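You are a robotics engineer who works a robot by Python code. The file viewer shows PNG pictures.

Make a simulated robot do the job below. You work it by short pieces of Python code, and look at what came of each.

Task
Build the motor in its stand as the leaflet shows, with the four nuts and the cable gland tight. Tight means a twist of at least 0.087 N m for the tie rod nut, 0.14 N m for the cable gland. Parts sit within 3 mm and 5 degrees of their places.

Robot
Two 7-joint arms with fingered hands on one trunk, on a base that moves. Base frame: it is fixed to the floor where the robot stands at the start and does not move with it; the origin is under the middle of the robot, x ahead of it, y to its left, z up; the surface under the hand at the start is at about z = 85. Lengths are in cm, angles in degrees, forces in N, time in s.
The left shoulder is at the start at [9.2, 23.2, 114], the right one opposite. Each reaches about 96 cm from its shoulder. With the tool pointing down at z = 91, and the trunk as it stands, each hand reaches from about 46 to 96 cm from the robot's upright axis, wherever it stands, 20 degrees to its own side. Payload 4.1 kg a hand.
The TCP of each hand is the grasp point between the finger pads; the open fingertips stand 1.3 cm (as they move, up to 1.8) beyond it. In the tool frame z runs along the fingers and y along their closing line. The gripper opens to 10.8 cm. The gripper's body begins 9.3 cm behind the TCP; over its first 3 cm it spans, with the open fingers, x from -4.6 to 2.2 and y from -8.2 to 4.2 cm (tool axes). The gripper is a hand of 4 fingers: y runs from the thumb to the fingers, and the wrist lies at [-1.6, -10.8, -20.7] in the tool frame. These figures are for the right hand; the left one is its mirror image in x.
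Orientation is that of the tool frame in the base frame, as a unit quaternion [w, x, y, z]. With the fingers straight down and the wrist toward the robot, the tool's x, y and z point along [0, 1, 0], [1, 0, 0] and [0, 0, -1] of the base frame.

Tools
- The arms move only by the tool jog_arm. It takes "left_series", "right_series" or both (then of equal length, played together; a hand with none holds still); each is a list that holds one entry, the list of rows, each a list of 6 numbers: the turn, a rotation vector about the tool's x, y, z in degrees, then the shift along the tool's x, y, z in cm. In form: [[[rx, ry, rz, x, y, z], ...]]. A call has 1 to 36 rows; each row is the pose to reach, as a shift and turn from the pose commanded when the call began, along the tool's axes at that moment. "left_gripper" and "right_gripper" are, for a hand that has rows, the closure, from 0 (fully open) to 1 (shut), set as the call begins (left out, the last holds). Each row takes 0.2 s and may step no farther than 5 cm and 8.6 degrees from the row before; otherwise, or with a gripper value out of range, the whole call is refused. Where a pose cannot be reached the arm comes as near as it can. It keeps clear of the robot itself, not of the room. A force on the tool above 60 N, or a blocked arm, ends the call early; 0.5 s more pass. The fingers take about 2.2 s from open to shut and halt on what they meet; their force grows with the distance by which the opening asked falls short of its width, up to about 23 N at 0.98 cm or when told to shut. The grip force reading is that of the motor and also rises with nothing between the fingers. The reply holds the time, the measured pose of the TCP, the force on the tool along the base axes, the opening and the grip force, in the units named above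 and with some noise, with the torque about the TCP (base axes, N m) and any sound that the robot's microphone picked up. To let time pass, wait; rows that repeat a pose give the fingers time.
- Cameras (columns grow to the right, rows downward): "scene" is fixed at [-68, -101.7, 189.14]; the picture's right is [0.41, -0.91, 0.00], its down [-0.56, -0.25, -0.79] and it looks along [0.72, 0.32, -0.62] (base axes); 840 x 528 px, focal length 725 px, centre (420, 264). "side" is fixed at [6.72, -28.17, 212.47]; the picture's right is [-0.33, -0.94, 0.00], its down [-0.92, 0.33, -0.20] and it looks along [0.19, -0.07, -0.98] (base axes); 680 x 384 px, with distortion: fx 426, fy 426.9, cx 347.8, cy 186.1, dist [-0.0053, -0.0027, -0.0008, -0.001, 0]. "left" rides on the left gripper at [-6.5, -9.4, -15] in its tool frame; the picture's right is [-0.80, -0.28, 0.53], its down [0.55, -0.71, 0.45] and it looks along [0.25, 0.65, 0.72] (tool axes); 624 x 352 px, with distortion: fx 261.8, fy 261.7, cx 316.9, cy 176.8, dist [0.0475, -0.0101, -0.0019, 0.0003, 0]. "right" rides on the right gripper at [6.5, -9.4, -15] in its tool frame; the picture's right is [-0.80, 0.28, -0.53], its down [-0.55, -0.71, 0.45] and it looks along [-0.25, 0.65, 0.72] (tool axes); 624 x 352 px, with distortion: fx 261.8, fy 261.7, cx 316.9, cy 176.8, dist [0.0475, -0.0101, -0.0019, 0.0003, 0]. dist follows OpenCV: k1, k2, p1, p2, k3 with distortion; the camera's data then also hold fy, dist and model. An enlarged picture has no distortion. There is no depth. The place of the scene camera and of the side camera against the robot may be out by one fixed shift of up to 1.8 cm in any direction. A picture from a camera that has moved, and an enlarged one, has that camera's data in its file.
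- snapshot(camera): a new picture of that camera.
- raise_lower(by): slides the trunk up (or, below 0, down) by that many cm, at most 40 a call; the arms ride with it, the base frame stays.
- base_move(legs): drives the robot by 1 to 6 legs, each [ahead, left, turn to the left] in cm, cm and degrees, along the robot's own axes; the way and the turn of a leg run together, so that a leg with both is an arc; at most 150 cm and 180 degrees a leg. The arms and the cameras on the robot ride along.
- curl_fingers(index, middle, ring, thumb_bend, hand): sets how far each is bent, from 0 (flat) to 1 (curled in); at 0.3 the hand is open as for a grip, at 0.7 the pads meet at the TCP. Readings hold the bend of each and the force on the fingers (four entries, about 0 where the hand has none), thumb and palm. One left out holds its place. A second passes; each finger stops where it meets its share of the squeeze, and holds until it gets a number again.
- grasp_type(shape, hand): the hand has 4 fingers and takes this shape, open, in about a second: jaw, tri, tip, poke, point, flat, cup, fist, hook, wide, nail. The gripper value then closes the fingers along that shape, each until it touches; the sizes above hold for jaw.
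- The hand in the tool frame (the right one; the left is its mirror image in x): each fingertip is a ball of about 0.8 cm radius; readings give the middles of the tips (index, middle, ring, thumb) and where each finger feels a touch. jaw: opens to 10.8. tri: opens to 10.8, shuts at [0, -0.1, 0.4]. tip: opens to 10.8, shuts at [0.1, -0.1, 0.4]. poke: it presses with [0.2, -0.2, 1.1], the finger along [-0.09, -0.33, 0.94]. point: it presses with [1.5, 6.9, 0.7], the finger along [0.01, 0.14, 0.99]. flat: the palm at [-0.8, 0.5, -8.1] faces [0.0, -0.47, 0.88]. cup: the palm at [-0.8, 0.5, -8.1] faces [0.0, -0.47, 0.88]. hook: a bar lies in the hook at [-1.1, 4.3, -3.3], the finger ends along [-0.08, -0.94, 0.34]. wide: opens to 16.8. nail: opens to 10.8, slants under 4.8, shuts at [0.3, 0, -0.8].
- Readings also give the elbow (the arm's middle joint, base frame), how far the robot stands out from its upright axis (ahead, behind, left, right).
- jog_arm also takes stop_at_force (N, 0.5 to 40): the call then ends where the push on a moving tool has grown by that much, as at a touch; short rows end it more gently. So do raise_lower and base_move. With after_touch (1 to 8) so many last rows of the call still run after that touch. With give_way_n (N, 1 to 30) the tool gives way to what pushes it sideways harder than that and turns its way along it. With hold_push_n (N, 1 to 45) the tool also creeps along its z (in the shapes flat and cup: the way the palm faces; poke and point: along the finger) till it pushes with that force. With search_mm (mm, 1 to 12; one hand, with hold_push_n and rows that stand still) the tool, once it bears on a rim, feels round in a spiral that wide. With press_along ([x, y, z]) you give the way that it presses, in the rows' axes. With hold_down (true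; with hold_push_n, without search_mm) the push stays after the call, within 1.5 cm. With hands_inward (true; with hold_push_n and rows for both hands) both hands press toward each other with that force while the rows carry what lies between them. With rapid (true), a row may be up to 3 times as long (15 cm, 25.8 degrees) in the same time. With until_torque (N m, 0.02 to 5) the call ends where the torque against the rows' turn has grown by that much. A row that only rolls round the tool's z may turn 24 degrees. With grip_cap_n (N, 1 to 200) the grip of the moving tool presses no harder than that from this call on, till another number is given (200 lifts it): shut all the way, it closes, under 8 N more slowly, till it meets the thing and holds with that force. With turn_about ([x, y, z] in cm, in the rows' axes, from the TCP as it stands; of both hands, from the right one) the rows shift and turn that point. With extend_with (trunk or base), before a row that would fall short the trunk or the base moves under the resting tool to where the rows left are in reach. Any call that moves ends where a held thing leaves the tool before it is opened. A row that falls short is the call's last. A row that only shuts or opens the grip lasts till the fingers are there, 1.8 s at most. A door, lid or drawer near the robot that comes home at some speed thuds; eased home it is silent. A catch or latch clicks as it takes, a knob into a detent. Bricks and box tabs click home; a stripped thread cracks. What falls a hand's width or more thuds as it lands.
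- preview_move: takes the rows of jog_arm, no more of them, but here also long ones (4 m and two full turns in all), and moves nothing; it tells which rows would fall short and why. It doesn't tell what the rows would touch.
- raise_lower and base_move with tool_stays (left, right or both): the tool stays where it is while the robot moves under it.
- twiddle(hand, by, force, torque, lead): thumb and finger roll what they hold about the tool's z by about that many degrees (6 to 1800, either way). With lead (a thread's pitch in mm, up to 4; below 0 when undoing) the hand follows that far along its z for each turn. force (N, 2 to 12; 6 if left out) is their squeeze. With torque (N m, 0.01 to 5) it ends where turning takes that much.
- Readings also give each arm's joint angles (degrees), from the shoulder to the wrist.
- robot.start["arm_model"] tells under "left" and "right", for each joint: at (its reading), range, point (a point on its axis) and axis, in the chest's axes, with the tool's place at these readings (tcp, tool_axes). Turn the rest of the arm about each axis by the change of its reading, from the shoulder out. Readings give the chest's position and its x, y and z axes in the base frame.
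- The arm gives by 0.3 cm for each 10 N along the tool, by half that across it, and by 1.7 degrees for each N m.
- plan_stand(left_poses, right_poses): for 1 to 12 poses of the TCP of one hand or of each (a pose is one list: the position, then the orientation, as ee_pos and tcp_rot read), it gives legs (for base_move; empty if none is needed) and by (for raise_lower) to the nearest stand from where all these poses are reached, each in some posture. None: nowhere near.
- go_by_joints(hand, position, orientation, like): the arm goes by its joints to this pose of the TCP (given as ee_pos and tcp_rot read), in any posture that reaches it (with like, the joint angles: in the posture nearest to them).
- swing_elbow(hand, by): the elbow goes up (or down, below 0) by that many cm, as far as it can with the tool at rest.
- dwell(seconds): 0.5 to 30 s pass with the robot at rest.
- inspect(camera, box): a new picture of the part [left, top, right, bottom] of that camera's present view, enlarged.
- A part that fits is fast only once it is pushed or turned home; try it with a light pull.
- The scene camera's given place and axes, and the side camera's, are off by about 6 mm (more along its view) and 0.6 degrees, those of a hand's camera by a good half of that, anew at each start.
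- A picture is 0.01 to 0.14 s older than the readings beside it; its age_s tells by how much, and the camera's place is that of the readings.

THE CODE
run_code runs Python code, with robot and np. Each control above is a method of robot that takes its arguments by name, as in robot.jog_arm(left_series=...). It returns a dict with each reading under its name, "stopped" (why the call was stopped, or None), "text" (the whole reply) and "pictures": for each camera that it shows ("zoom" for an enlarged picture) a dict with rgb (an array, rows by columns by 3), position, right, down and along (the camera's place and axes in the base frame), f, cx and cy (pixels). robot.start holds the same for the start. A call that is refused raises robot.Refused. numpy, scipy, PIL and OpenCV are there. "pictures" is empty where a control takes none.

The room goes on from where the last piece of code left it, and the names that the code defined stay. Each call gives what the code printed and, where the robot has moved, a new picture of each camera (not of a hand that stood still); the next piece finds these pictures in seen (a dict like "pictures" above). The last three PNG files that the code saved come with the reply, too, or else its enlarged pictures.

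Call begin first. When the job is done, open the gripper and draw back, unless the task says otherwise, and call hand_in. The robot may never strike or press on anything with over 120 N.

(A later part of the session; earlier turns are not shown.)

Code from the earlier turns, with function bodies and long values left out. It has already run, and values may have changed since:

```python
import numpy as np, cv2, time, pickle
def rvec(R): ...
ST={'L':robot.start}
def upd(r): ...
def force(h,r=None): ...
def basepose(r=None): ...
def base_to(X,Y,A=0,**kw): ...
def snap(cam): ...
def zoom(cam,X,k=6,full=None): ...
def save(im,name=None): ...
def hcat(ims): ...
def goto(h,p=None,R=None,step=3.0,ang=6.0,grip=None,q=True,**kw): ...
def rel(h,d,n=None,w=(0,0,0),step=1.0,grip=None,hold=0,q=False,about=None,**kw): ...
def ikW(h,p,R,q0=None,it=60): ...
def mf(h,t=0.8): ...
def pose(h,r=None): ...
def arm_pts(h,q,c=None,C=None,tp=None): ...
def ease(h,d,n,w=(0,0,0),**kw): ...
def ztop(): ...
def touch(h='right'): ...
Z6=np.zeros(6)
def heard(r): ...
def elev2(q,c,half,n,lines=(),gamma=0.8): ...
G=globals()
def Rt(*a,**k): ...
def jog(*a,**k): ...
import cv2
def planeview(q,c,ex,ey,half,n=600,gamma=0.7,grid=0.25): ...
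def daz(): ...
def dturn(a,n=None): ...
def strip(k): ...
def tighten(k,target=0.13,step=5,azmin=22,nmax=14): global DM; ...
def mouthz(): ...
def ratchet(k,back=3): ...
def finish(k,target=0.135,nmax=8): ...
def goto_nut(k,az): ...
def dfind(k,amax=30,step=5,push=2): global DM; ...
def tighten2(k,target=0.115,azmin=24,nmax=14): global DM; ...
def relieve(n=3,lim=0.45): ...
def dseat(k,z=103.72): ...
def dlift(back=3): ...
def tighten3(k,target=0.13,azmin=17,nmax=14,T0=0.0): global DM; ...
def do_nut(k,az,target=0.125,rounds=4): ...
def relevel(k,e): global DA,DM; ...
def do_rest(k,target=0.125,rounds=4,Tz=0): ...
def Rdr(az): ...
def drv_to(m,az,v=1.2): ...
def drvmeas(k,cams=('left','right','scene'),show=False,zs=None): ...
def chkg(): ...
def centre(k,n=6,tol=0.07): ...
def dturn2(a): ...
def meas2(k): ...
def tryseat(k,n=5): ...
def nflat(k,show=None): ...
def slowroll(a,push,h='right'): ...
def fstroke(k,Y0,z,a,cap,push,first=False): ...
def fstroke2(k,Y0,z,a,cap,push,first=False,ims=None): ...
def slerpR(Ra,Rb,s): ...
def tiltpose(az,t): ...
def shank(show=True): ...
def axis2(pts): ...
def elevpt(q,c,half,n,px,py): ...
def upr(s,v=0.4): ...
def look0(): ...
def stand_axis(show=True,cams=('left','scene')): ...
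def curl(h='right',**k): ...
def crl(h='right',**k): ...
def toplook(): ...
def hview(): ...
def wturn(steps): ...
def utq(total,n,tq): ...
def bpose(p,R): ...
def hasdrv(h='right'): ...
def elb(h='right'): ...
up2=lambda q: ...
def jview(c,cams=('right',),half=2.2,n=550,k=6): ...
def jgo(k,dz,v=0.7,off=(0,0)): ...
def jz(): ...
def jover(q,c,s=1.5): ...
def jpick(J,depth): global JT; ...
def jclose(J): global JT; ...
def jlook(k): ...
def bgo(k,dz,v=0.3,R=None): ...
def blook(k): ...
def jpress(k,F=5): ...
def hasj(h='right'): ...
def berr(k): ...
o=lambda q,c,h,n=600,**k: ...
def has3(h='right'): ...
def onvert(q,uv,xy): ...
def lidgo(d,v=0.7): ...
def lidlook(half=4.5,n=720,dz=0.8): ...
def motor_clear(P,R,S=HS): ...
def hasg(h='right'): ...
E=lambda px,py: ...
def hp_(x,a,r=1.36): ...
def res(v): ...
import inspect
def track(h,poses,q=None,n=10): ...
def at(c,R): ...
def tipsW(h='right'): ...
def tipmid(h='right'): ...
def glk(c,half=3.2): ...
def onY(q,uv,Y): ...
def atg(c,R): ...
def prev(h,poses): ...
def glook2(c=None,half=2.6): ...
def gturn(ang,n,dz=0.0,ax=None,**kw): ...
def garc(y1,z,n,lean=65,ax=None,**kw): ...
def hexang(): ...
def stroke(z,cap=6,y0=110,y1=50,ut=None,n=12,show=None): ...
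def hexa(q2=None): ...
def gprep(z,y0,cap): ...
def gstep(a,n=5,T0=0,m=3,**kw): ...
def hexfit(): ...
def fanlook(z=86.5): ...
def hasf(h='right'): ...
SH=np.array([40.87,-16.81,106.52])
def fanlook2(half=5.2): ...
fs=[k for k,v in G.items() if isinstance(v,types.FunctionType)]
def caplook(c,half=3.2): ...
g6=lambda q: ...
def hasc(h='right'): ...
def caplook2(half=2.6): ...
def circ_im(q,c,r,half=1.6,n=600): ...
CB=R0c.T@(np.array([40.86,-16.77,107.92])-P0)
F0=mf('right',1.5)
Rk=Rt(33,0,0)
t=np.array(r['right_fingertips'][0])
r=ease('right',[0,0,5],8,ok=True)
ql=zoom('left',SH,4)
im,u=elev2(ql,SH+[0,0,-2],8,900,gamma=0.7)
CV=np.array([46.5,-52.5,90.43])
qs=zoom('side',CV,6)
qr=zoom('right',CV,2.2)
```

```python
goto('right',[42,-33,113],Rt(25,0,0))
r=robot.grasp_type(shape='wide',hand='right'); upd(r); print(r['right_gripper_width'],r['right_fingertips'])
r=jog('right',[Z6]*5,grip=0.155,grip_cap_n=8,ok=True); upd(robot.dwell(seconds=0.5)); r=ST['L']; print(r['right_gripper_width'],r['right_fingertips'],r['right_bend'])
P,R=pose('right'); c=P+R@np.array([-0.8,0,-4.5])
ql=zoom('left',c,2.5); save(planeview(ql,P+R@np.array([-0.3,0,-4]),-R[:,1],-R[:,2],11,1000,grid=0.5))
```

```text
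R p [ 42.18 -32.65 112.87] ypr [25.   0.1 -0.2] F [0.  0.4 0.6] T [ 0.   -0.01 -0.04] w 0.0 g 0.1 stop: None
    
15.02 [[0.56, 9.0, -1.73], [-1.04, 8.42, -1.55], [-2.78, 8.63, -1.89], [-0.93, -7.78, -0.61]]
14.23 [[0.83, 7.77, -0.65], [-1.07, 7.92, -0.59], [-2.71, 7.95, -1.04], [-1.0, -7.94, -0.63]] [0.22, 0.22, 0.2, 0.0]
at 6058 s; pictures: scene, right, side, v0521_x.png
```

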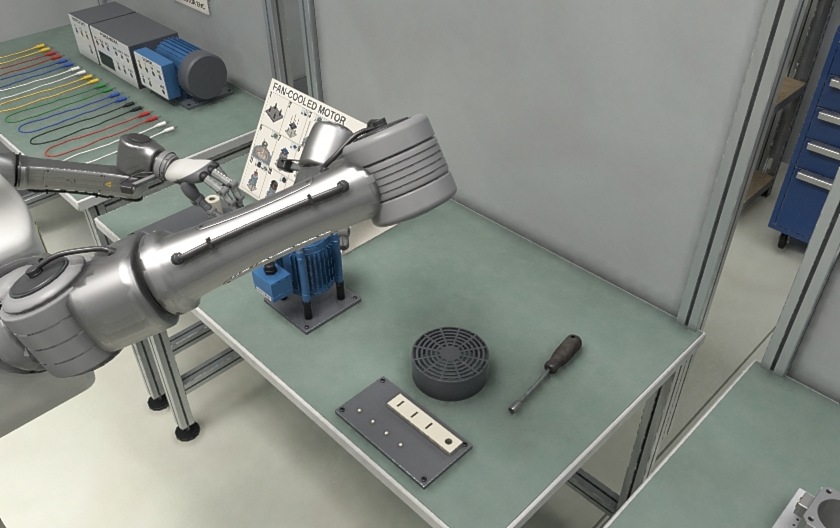

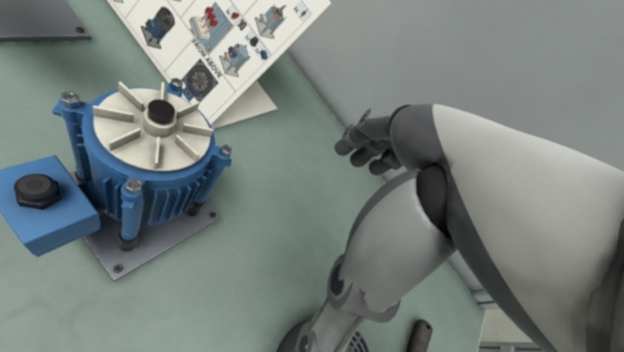

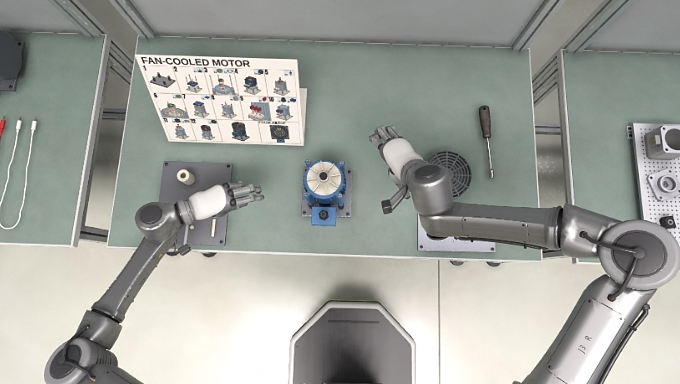

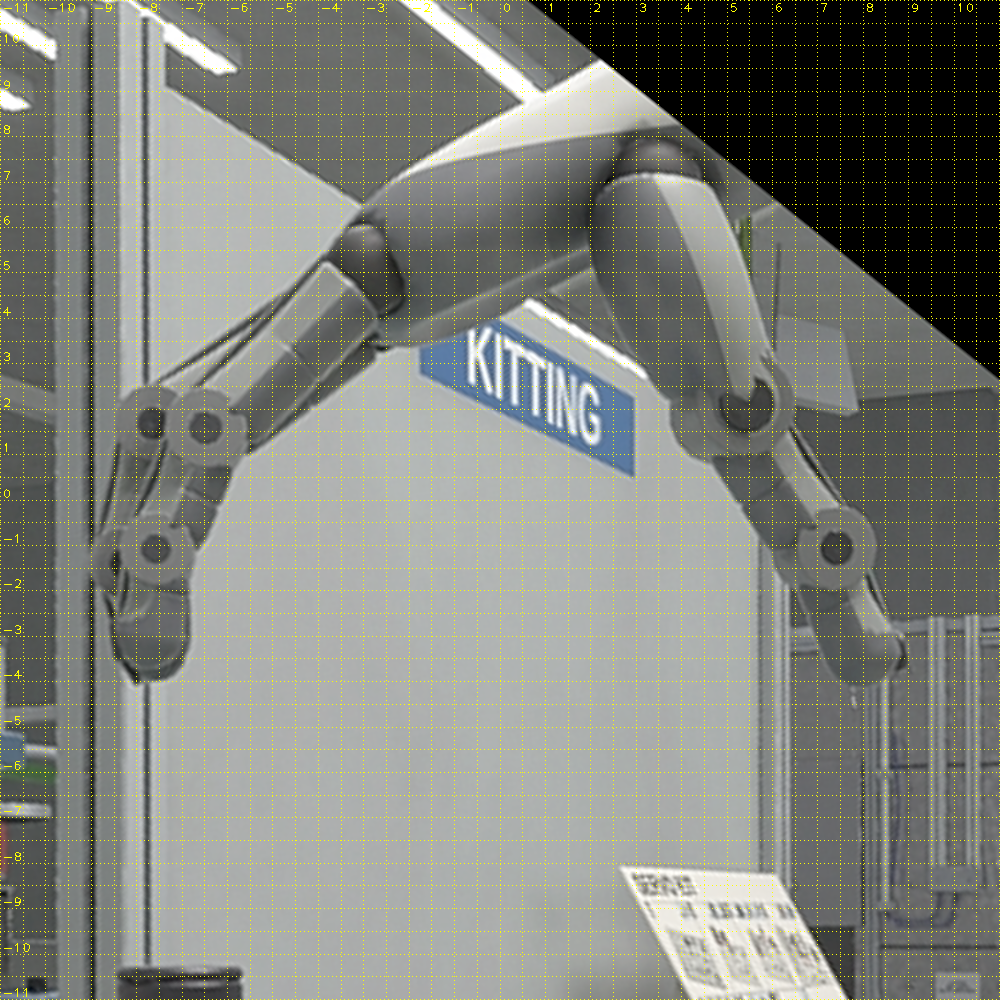

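```python
CV=np.array([46.18,-52.3,90.43]); TV=np.array([-1.0,0.15,-0.62]); Rv=Rt(28,0,0)
goto('right',CV+[0,0,10]-Rv@TV,Rv,grip=0.02)
goto('right',CV+[0,0,1.2]-Rv@TV,Rv,step=1.5)
upd(robot.dwell(seconds=0.5)); print(ST['L']['right_gripper_width'],ST['L']['right_fingertips'],ST['L']['right_joint angles'],elb('right'))
def covlook(c,half=10.5):
    q=snap('right'); im=o(q,c,half,800,gamma=0.7).copy(); tw=tipsW(); print(tw.round(2)); P,R=pose('right'); print('centre',(P+R@TV).round(2))
    for k in range(4):
        X=tw[k]; cv2.circle(im,(int(400-(X[1]-c[1])*400/half),int(400-(X[0]-c[0])*400/half)),int(0.8*400/half),(0,255,0),1)
    cv2.circle(im,(400,400),int(7.27*400/half),(255,0,0),1)
    ql=zoom('left',c,4)
    save(hcat([im,elev2(ql,c,11,900,gamma=0.7)[0]]))
covlook(CV)
```

```text
16.29 [[0.92, 9.01, -1.83], [-0.92, 9.05, -1.75], [-2.8, 9.01, -2.14], [-0.95, -8.88, -1.59]] [69.9, 60.0, -108.7, 97.2, 24.7, -20.4, 76.2] [ 15.5 -76.7 131.3]
[[ 53.22 -46.19  92.74]
 [ 54.13 -47.79  92.66]
 [ 54.98 -49.47  93.05]
 [ 38.34 -56.3   92.5 ]]
centre [ 46.32 -52.07  91.53]
at 6063 s; pictures: scene, right, side, v0522_x.png
```

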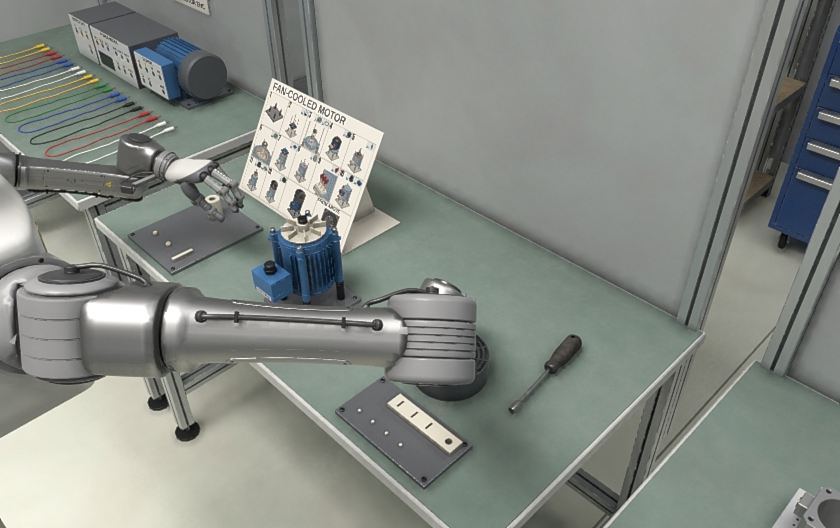

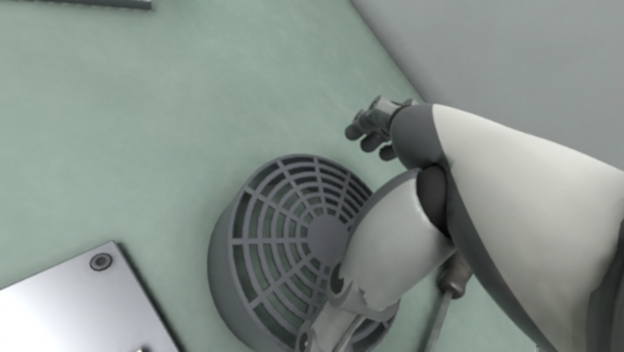

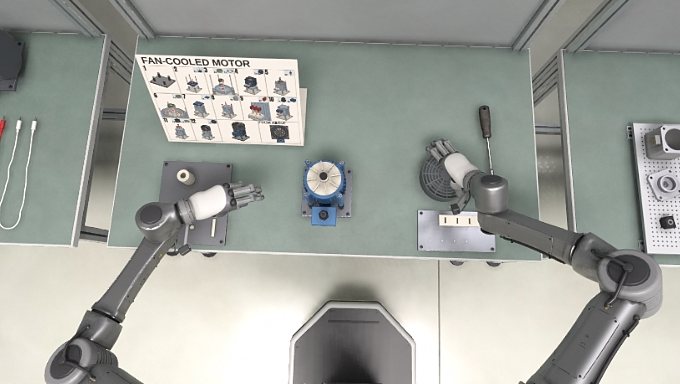

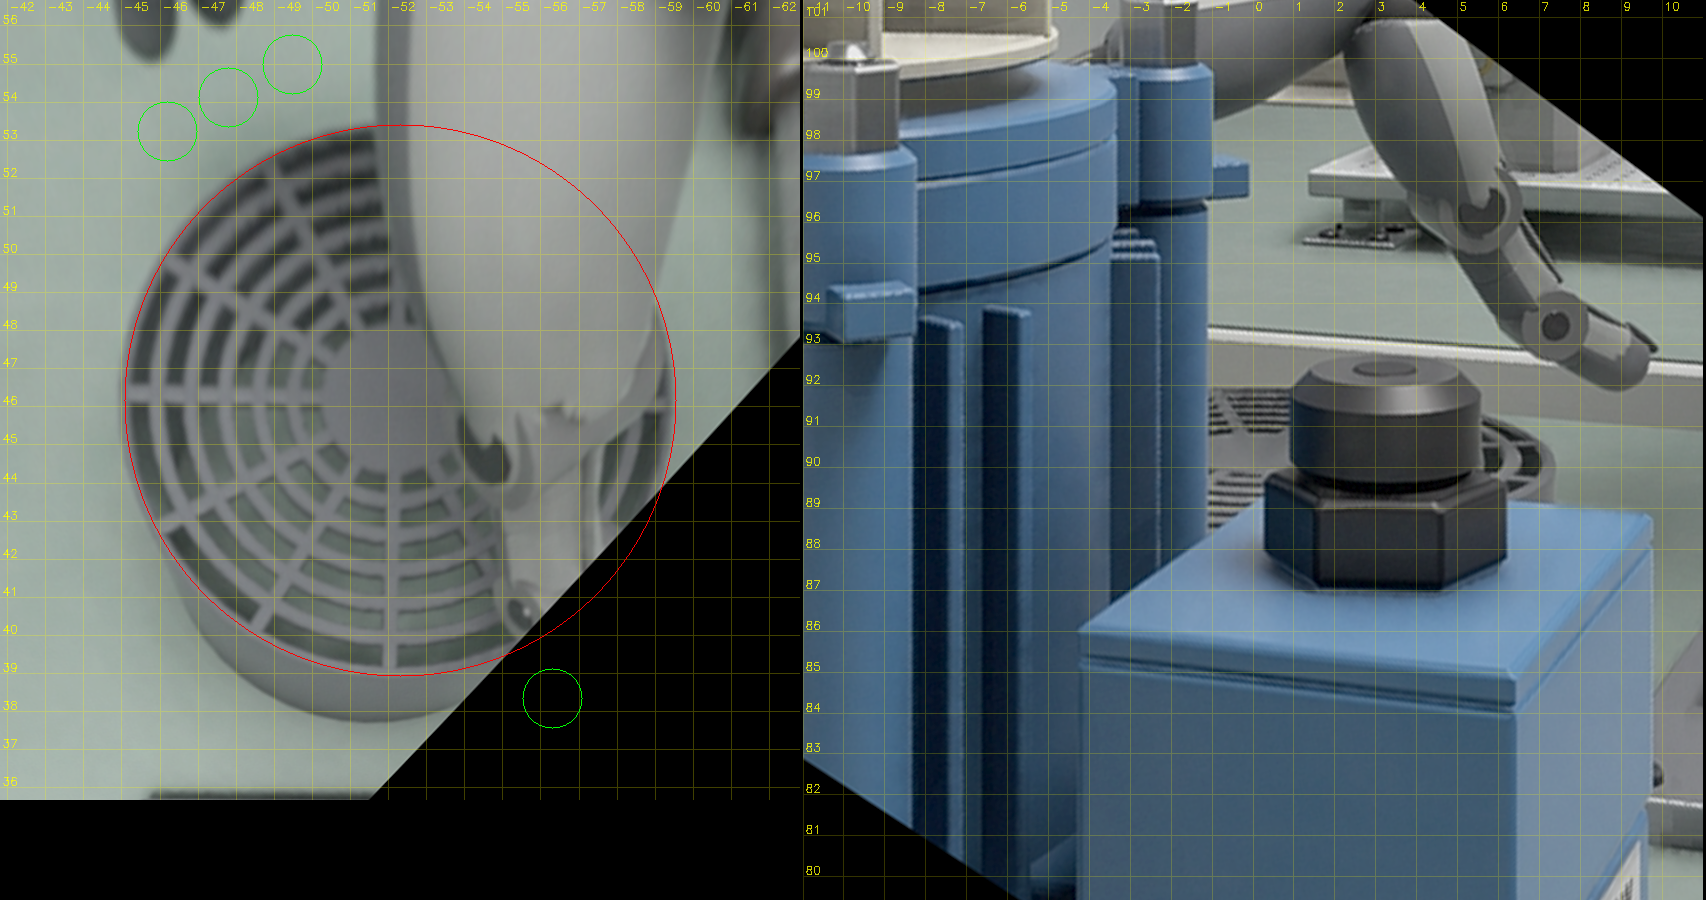

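```python
goto('right',[44,-42,105],Rt(25,0,0)); goto('right',[42,-33,113],Rt(25,0,0))
def handside():
    P,R=pose('right'); c=P+R@np.array([-0.8,0.8,-4.5]); ql=zoom('left',c,2.5)
    return planeview(ql,P+R@np.array([-0.3,0.8,-4]),-R[:,1],-R[:,2],11,660,grid=1)
ims=[]
r=jog('right',[Z6]*5,grip=0.205,grip_cap_n=8,ok=True); upd(robot.dwell(seconds=0.5)); r=ST['L']; print(r['right_gripper_width'],r['right_fingertips'],r['right_bend']); ims.append(handside())
crl('right',index=0.16,middle=0.16,ring=0.16); ims.append(handside())
crl('right',index=0.08,middle=0.08,ring=0.08); ims.append(handside())
save(hcat(ims))
```

```text
R p [ 44.24 -42.35 105.12] ypr [25.   0.3  0.4] F [-0.8  0.6 -0.4] T [-0.02 -0.02 -0.03] w 16.29 g 0.0 stop: None
    
13.37 [[0.9, 7.46, -0.45], [-1.03, 7.44, -0.25], [-2.73, 7.52, -0.77], [-0.9, -7.37, -0.44]] [0.24, 0.24, 0.22, 0.0]
bend [0.25, 0.23, 0.21, 0.0] ff [0.0, 0.1, 0.0, 0.0, 0.0, 0.1] tips [[1.0, 7.23, -0.25], [-1.18, 7.46, 0.02], [-3.03, 7.7, -0.69], [-0.9, -7.37, -0.44]] F [0.2 0.2 0. ]  []
bend [0.12, 0.16, 0.13, 0.0] ff [0.0, 0.0, 0.0, 0.1, 0.0, 0.1] tips [[1.11, 8.86, -1.19], [-1.01, 8.97, -0.5], [-3.23, 8.84, -1.38], [-0.9, -7.37, -0.44]] F [ 0.4  0.9 -0.2]  []
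at 6072 s; pictures: scene, right, side, v0523_x.png
```

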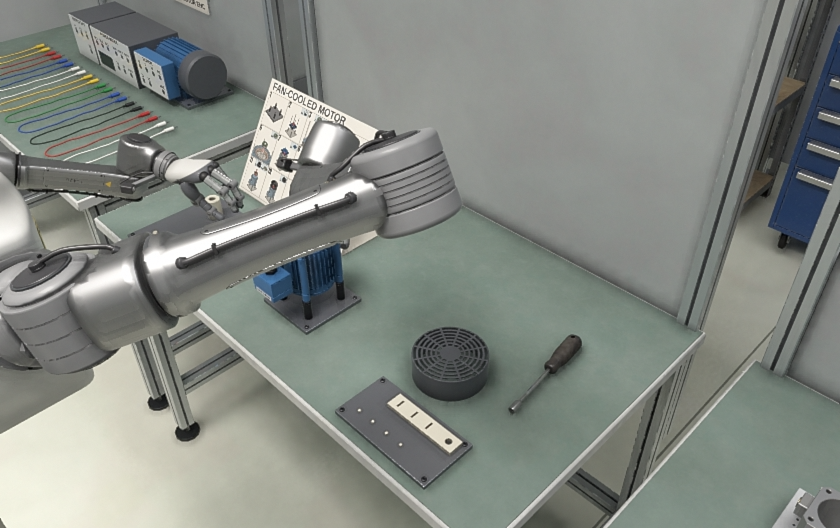

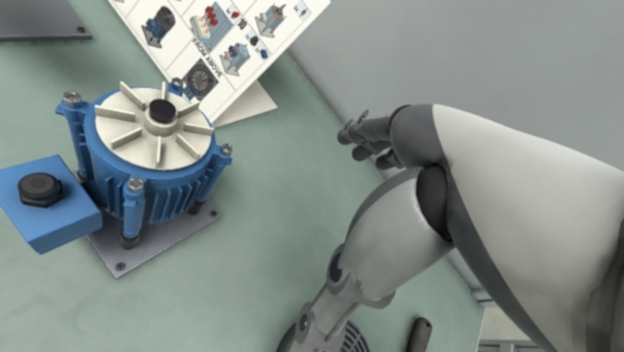

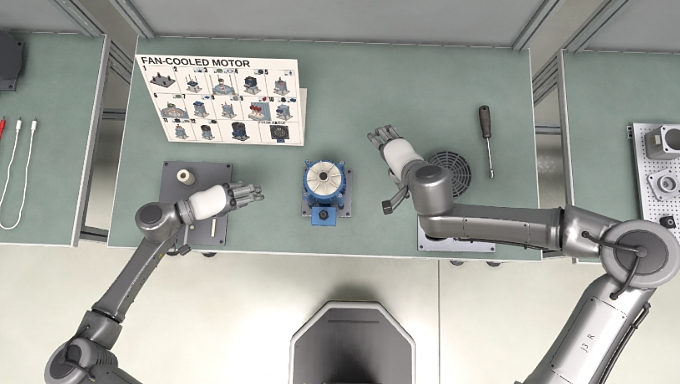

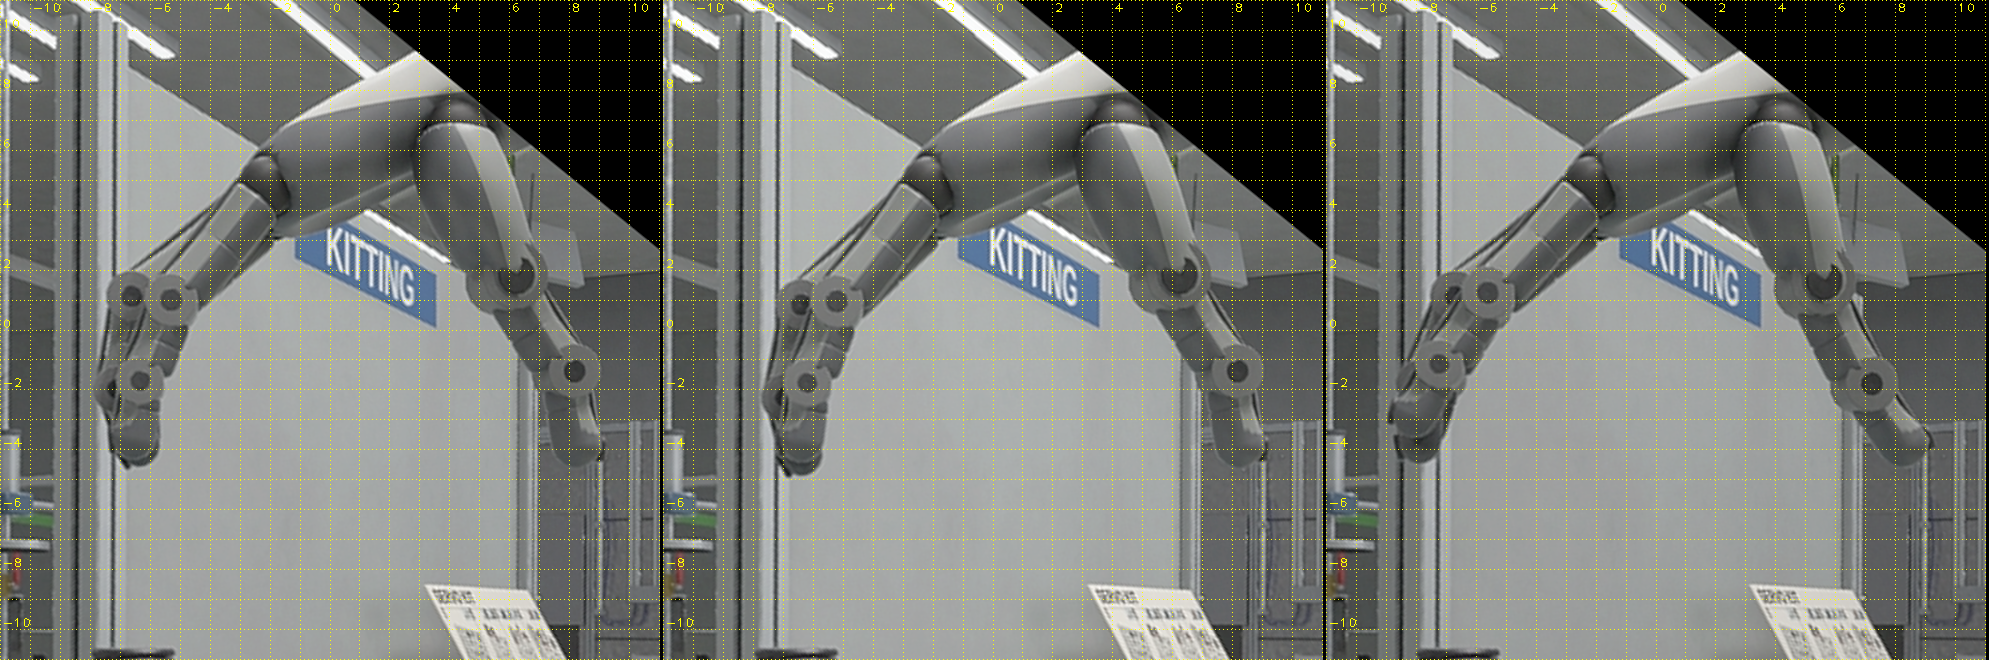

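```python
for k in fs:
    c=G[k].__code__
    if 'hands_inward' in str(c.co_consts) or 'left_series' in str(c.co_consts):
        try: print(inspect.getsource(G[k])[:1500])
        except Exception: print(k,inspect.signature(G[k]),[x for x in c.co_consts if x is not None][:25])
print(Rt(0,0,30).round(2))
```

```text
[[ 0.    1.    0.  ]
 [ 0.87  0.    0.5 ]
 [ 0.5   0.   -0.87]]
at 6072 s; pictures: none, as the robot has not moved
```

```python
print(' '.join(fs))
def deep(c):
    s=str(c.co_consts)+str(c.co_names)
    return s
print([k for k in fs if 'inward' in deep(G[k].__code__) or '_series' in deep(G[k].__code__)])
```

```text
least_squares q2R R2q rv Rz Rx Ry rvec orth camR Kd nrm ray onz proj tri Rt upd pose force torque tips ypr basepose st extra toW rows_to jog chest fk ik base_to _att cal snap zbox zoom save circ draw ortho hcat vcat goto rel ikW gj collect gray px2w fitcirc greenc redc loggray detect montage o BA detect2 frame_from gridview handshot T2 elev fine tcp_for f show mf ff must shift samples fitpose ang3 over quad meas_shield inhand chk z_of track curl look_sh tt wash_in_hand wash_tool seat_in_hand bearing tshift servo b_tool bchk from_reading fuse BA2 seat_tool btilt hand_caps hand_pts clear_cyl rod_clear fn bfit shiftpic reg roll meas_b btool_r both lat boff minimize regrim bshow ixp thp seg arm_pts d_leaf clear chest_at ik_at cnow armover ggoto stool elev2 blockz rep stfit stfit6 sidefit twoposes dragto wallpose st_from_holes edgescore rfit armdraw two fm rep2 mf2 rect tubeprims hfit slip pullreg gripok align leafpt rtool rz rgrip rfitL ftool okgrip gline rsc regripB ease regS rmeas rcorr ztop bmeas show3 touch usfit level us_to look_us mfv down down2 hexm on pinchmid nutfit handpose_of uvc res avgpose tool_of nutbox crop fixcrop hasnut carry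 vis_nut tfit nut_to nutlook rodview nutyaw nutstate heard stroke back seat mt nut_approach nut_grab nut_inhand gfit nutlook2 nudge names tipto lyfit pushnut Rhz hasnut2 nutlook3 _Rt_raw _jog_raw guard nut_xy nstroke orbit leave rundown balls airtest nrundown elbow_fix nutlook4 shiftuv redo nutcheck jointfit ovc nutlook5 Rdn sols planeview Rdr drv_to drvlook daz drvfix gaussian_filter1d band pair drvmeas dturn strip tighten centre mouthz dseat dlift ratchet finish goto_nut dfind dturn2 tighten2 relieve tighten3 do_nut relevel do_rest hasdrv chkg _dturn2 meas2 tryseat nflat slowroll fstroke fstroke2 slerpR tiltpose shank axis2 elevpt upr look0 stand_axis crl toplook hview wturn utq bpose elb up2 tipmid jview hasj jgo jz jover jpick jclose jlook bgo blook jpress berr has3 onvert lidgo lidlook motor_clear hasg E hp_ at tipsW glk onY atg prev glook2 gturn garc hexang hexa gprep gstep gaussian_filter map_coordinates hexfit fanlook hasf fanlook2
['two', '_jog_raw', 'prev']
at 6072 s; pictures: none, as the robot has not moved
```

```python
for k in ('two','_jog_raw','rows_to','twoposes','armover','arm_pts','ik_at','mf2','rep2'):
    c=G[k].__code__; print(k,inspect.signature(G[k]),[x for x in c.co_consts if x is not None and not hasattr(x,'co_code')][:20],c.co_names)
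# reach of both arms for a V-hold on the cover
def vposes(c,lean=30,w=8.0,depth=2.4,gap=0.0):
    out={}
    for h,sg in (('right',-1),('left',1)):
        R=Rt(0,0,-sg*lean); rr=np.sqrt((7.27+0.75)**2-(w/2)**2)+gap
        out[h]=(np.array([c[0],c[1]+sg*rr,c[2]-depth])-R@np.array([0,0,0.4]),R)
    return out
print(vposes(CV))
print(ST['L']['left_joint angles'],basepose())
```

```text
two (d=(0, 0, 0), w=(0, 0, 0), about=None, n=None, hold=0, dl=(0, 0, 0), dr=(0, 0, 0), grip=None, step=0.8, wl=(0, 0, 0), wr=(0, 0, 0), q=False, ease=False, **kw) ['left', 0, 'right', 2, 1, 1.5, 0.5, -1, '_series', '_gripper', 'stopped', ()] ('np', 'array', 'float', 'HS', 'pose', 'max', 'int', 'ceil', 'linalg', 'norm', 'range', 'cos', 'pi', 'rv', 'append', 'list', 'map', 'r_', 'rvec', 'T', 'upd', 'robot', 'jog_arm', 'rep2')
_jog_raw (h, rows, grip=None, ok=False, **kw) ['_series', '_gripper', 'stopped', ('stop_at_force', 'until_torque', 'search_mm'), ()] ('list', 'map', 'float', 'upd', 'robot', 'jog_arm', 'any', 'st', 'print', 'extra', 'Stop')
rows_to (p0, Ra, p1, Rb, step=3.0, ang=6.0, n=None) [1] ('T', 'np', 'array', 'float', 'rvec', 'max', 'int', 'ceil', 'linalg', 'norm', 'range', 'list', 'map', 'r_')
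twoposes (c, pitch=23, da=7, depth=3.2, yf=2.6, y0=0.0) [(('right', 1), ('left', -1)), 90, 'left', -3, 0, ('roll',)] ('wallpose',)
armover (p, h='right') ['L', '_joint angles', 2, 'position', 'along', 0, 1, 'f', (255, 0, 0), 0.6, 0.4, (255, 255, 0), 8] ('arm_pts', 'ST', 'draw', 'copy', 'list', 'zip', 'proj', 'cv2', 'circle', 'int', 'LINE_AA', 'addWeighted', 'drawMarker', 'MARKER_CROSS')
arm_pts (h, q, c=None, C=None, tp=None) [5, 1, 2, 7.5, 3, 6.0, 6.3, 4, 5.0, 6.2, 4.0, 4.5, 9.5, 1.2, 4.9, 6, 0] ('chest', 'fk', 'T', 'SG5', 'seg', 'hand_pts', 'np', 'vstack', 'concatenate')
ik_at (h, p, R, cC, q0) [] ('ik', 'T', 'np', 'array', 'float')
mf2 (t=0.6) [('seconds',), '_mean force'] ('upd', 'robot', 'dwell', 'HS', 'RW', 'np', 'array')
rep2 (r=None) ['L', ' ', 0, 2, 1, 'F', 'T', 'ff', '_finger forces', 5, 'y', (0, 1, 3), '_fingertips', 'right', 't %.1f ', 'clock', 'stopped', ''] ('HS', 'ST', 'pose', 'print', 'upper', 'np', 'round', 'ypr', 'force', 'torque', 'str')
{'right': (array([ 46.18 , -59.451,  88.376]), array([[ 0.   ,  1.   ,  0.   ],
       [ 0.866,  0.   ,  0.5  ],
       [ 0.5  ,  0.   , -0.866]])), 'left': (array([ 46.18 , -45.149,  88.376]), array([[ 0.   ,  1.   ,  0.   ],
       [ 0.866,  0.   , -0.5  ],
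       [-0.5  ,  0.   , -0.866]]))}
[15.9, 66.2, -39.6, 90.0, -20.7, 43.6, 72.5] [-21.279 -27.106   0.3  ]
at 6072 s; pictures: none, as the robot has not moved
```

```python
goto('right',[44,-58,112],Rt(0,0,20))
goto('left',[33,6,116],Rt(-35,20,-10))
r=base_to(-23,-36,0); print(basepose(),pose('left')[0],pose('right')[0])
for h in ('right','left'):
    r=robot.grasp_type(shape='tip',hand=h); upd(r)
    r=jog(h,[Z6]*6,grip=0.40,grip_cap_n=20,ok=True); upd(robot.dwell(seconds=0.5)); print(h,ST['L'][h+'_gripper_width'],ST['L'][h+'_fingertips'],ST['L'][h+'_joint angles'])
MC=np.array([40.86,-16.83,107.4])
for h in ('right','left'):
    print(h); a=vposes(CV+[0,0,28],gap=1)[h]; track(h,[pose(h),a,vposes(CV,gap=1)[h],vposes(CV+[0,0,23])[h],vposes(MC+[0,0,6])[h],vposes(MC)[h]])
```

```text
base [-23.25 -36.21   0.1 ] None 
[-23.249 -36.206   0.1  ] [ 31.308  -2.925 116.19 ] [ 42.375 -66.833 112.14 ]
right 6.51 [[0.03, 3.87, 0.43], [-1.02, -0.43, -5.09], [-2.75, -0.86, -5.89], [-0.39, -4.06, 0.26]] [86.8, 83.6, -107.3, 116.6, 53.7, -25.1, 83.9]
left 6.67 [[0.0, 4.03, 0.54], [0.87, -0.39, -5.13], [2.67, -0.72, -6.01], [0.36, -4.0, 0.36]] [35.9, 98.9, -57.6, 113.6, -27.7, 17.5, 120.7]
right
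[ 46.2 -60.5 116.4] [ 0. -0. 30.] [52.0, 70.0, -49.0, 111.0, 68.0, -49.0, 66.0] margin 27.9 err 0.0
[ 46.2 -60.5  88.4] [ 0. -0. 30.] [37.0, 53.0, -61.0, 89.0, 48.0, -25.0, 63.0] margin 33.8 err 0.0
[ 46.2 -59.5 111.4] [ 0. -0. 30.] [49.0, 67.0, -52.0, 110.0, 62.0, -45.0, 68.0] margin 34.1 err 0.0
[ 40.9 -24.  111.3] [ 0. -0. 30.] [71.0, 32.0, -76.0, 109.0, 33.0, -64.0, 112.0] margin 28.3 err 0.0
[ 40.9 -24.  105.3] [ 0. -0. 30.] [64.0, 29.0, -76.0, 104.0, 26.0, -62.0, 109.0] margin 35.8 err 0.0
left
[ 46.2 -44.1 116.4] [  0.  -0. -30.] [78.0, 36.0, -75.0, 103.0, 44.0, -58.0, 105.0] margin 17.4 err 0.0
[ 46.2 -44.1  88.4] [  0.  -0. -30.] [51.0, 21.0, -76.0, 77.0, 18.0, -40.0, 99.0] margin 41.8 err 0.0
[ 46.2 -45.1 111.4] [  0.  -0. -30.] [72.0, 33.0, -75.0, 100.0, 38.0, -57.0, 104.0] margin 43.8 err 0.0
[ 40.9  -9.7 111.3] [  0.  -0. -30.] [48.0, 77.0, -58.0, 119.0, 60.0, -39.0, 73.0] margin 24.8 err 0.0
[ 40.9  -9.7 105.3] [  0.  -0. -30.] [35.0, 68.0, -47.0, 115.0, 54.0, -42.0, 67.0] margin 25.6 err 0.0
at 6087 s; pictures: scene, right, left, side
```

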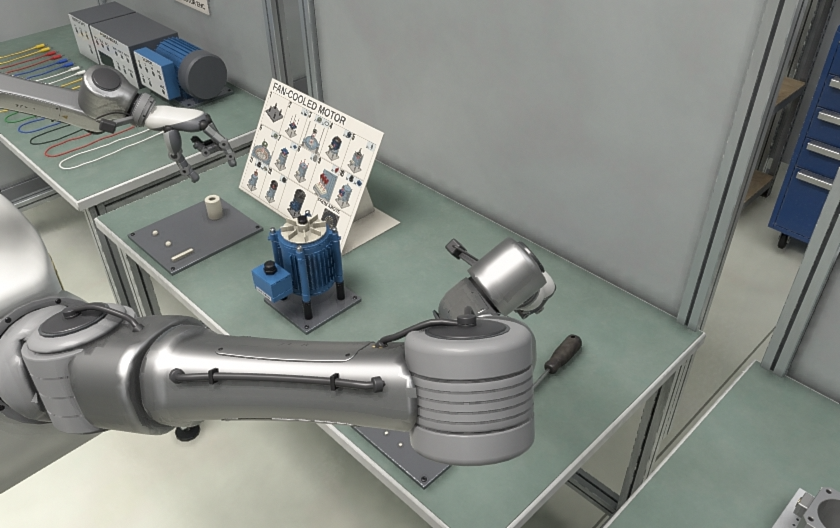

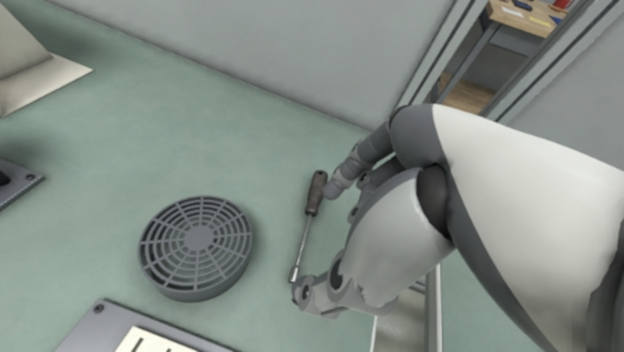

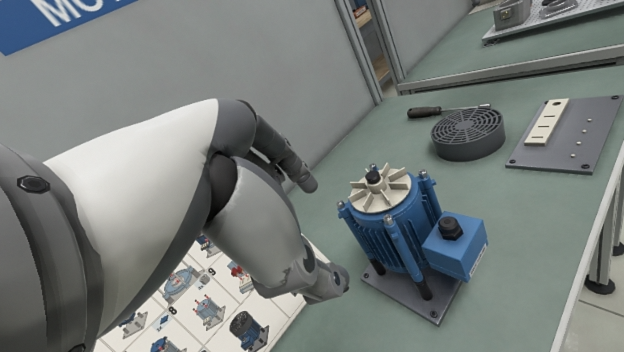

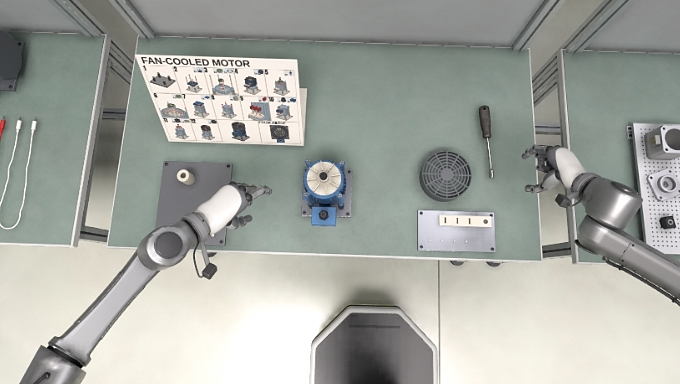

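```python
vp=vposes(CV+[0,0,29],gap=1.5); goto('left',*vp['left'])
vp=vposes(CV+[0,0,10],gap=1.5); goto('right',*vp['right']); goto('left',*vp['left'])
def armclear(h,q=None):
    q=np.array(ST['L'][h+'_joint angles'],float) if q is None else q
    out=arm_pts(h,q); X,r=out[0],out[1]
    dr=np.linalg.norm(X[:,:2]-SH[:2],axis=1)-7.7; dz=X[:,2]-107
    d1=np.where((dr>0)&(dz>0),np.hypot(dr,dz),np.maximum(dr,dz))-r
    d2=np.linalg.norm(np.maximum(np.abs(X-[31.8,-16.8,93])-[2.5,3.4,7.5],0),axis=1)-r
    return d1.min().round(1),d2.min().round(1)
for h in ('right','left'): print(h,ST['L'][h+'_joint angles'],elb(h),armclear(h))
q=ikW('left',*vposes(CV,gap=1.5)['left'],np.array(ST['L']['left_joint angles'],float))[0]; print(q.round(),armclear('left',q))
```

```text
R p [ 46.49 -60.59  98.12] ypr [ 0.1  0.4 30.2] F [ 0.6  0.9 -0.4] T [ 0.01  0.   -0.04] w 6.52 g 0.0 stop: None
    
right [58.3, 66.1, -89.5, 97.8, 32.7, -15.3, 97.2] [  9.1 -89.5 130.3] (np.float64(41.5), np.float64(46.9))
left [82.4, 30.9, -112.6, 89.9, 15.3, -31.9, 144.4] [ 23.1  -4.7 133. ] (np.float64(2.9), np.float64(8.5))
[ 53.  22. -82.  76.  16. -37. 106.] (np.float64(3.1), np.float64(2.0))
at 6095 s; pictures: scene, right, left, side
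```

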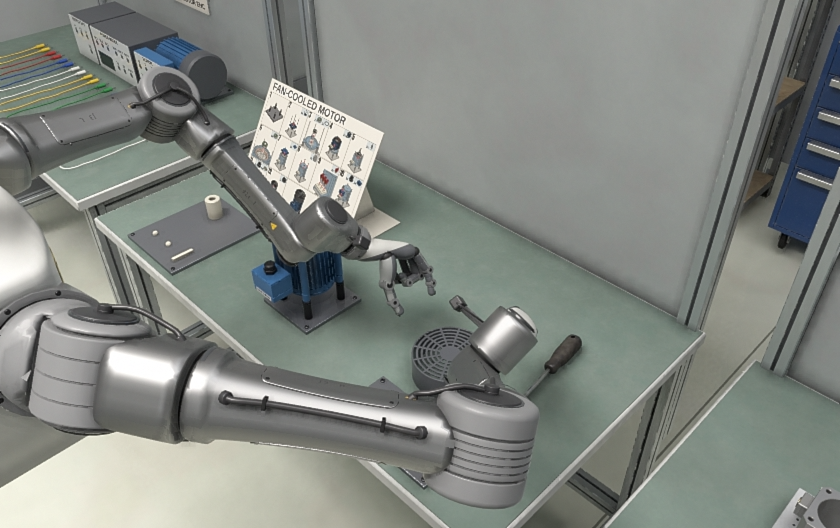

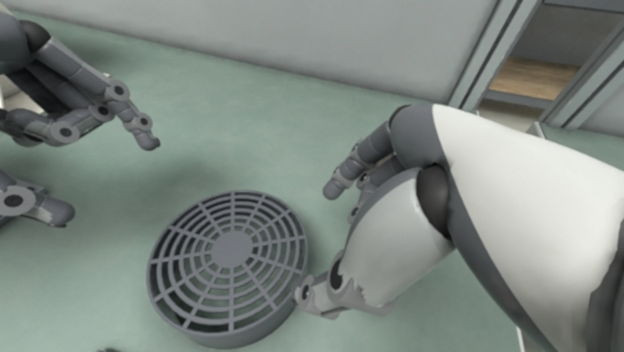

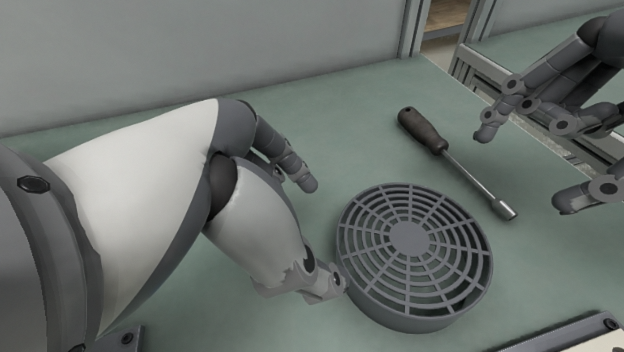

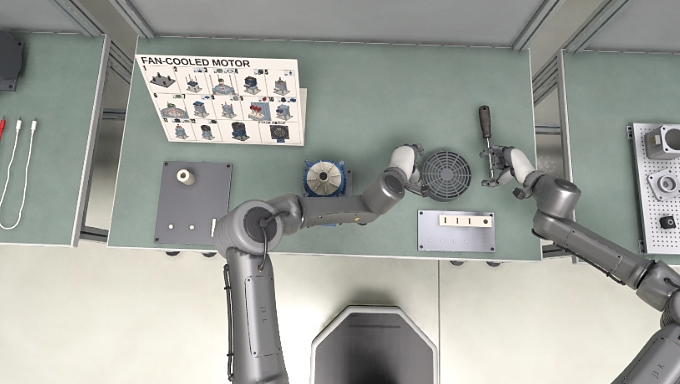

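```python
vp=vposes(CV+[0,0,16],gap=1.5); goto('left',*vp['left']); goto('right',*vp['right'])
r=robot.base_move(legs=[[-3,-13,0]],tool_stays='both'); upd(r); print(r['stopped'],basepose())
for h in ('right','left'): print(h,pose(h)[0],ST['L'][h+'_joint angles'],elb(h),armclear(h))
r=robot.swing_elbow(hand='left',by=-8); upd(r)
for h in ('left',): print(h,pose(h)[0],ST['L'][h+'_joint angles'],elb(h),armclear(h))
vp=vposes(CV+[0,0,8],gap=1.5); goto('left',*vp['left']); goto('right',*vp['right'])
for h in ('right','left'): print(h,pose(h)[0],ST['L'][h+'_joint angles'],elb(h),armclear(h))
```

```text
None [-26.004 -48.897   0.4  ]
right [ 46.142 -60.685 104.67 ] [68.6, 55.9, -90.1, 100.4, 35.4, -29.1, 103.4] [ 12.8 -96.3 132.8] (np.float64(42.4), np.float64(48.5))
left [ 46.256 -43.653 104.34 ] [85.4, 46.7, -114.4, 94.6, 16.4, -21.2, 138.9] [ 17.2  -8.3 139. ] (np.float64(7.5), np.float64(13.7))
left [ 46.293 -43.638 104.31 ] [68.8, 47.5, -87.9, 97.9, 33.9, -34.8, 105.6] [ 15.1  -5.5 130.4] (np.float64(9.8), np.float64(15.8))
right [ 46.066 -60.96   96.42 ] [58.8, 50.2, -86.7, 91.7, 28.1, -25.5, 102.4] [ 11.7 -94.6 125.8] (np.float64(41.4), np.float64(46.6))
left [ 46.13  -43.744  96.38 ] [59.9, 42.2, -85.7, 89.8, 26.1, -31.3, 104.9] [ 13.5  -7.1 124.2] (np.float64(5.4), np.float64(9.6))
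at 6104 s; pictures: scene, right, left, side
```

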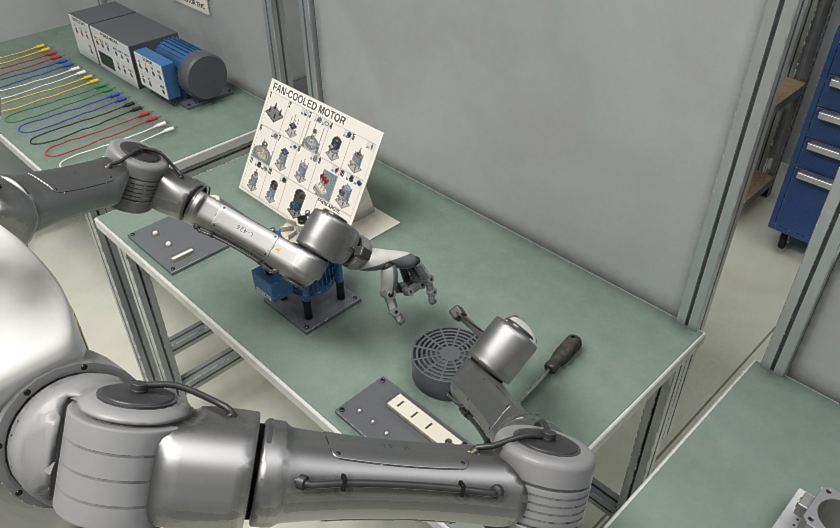

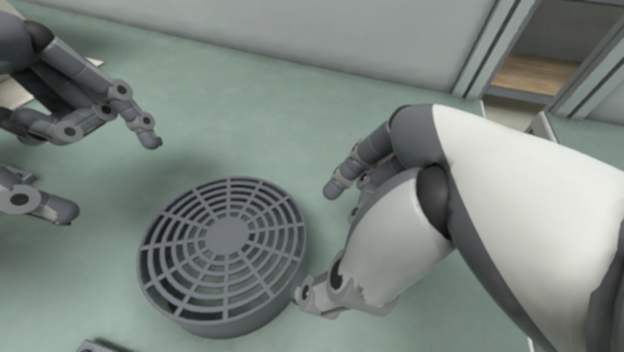

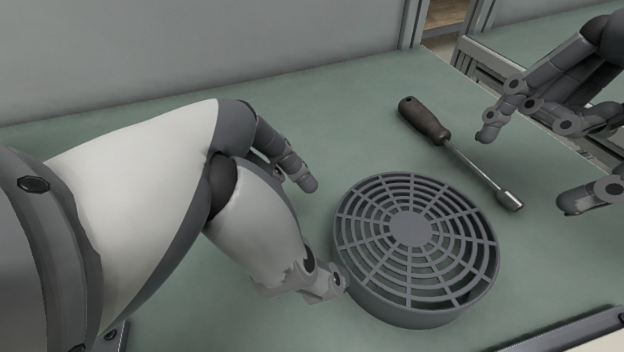

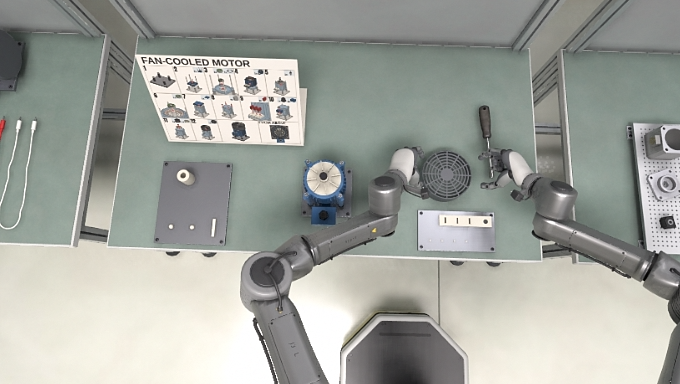

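```python
def both_to(vp,n=6,**kw):
    ser={}
    s=0.5-0.5*np.cos(np.pi*np.arange(1,n+1)/n)
    for h in ('right','left'):
        P,R=pose(h); Pb,Rb=vp[h]; d=R.T@(Pb-P); w=R.T@rvec(Rb@R.T)
        ser[h+'_series']=[[list(map(float,np.r_[w*x,d*x])) for x in s]]
    r=robot.jog_arm(**ser,**kw); upd(r)
    print(r['stopped'] or '',heard(r),[(h,pose(h)[0].round(2).tolist(),force(h).round(1).tolist()) for h in ('right','left')]); return r
for dz in (5,2.5,0):
    r=both_to(vposes(CV+[0,0,dz],gap=1.0),6,stop_at_force=6); c=armclear('left'); print(c)
    if r['stopped'] or min(c)<1.5: break
upd(robot.dwell(seconds=0.5))
def cov2(c,half=10):
    ims=[]
    for h in ('left','right'):
        q=snap(h); im=o(q,c,half,800,gamma=0.7).copy()
        for hh in ('left','right'):
            tw=tipsW(hh)
            for k in (0,3):
                X=tw[k]; cv2.circle(im,(int(400-(X[1]-c[1])*400/half),int(400-(X[0]-c[0])*400/half)),int(0.8*400/half),(0,255,0),1)
        cv2.circle(im,(400,400),int(7.27*400/half),(255,0,0),1); ims.append(im); print(h,tipsW(h)[[0,3]].round(2).tolist())
    save(hcat(ims))
cov2(CV)
```

```text
[] [('right', [46.38, -60.39, 93.35], [-0.9, 0.2, -0.1]), ('left', [46.31, -44.05, 93.3], [-0.3, 0.1, -0.5])]
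(np.float64(4.2), np.float64(7.3))
 [] [('right', [46.23, -60.48, 90.81], [-0.7, 0.5, 0.4]), ('left', [46.08, -44.15, 90.96], [-0.1, -0.1, -1.0])]
(np.float64(3.6), np.float64(5.9))
 [] [('right', [46.08, -60.49, 88.2], [-0.1, -0.4, -0.3]), ('left', [46.14, -44.1, 88.35], [-0.2, 0.0, -0.2])]
(np.float64(3.5), np.float64(4.4))
left [[50.19, -44.37, 87.89], [42.16, -43.97, 87.85]]
right [[49.96, -60.24, 87.86], [42.04, -60.73, 87.78]]
at 6110 s; pictures: scene, right, left, side, v0524_x.png
```

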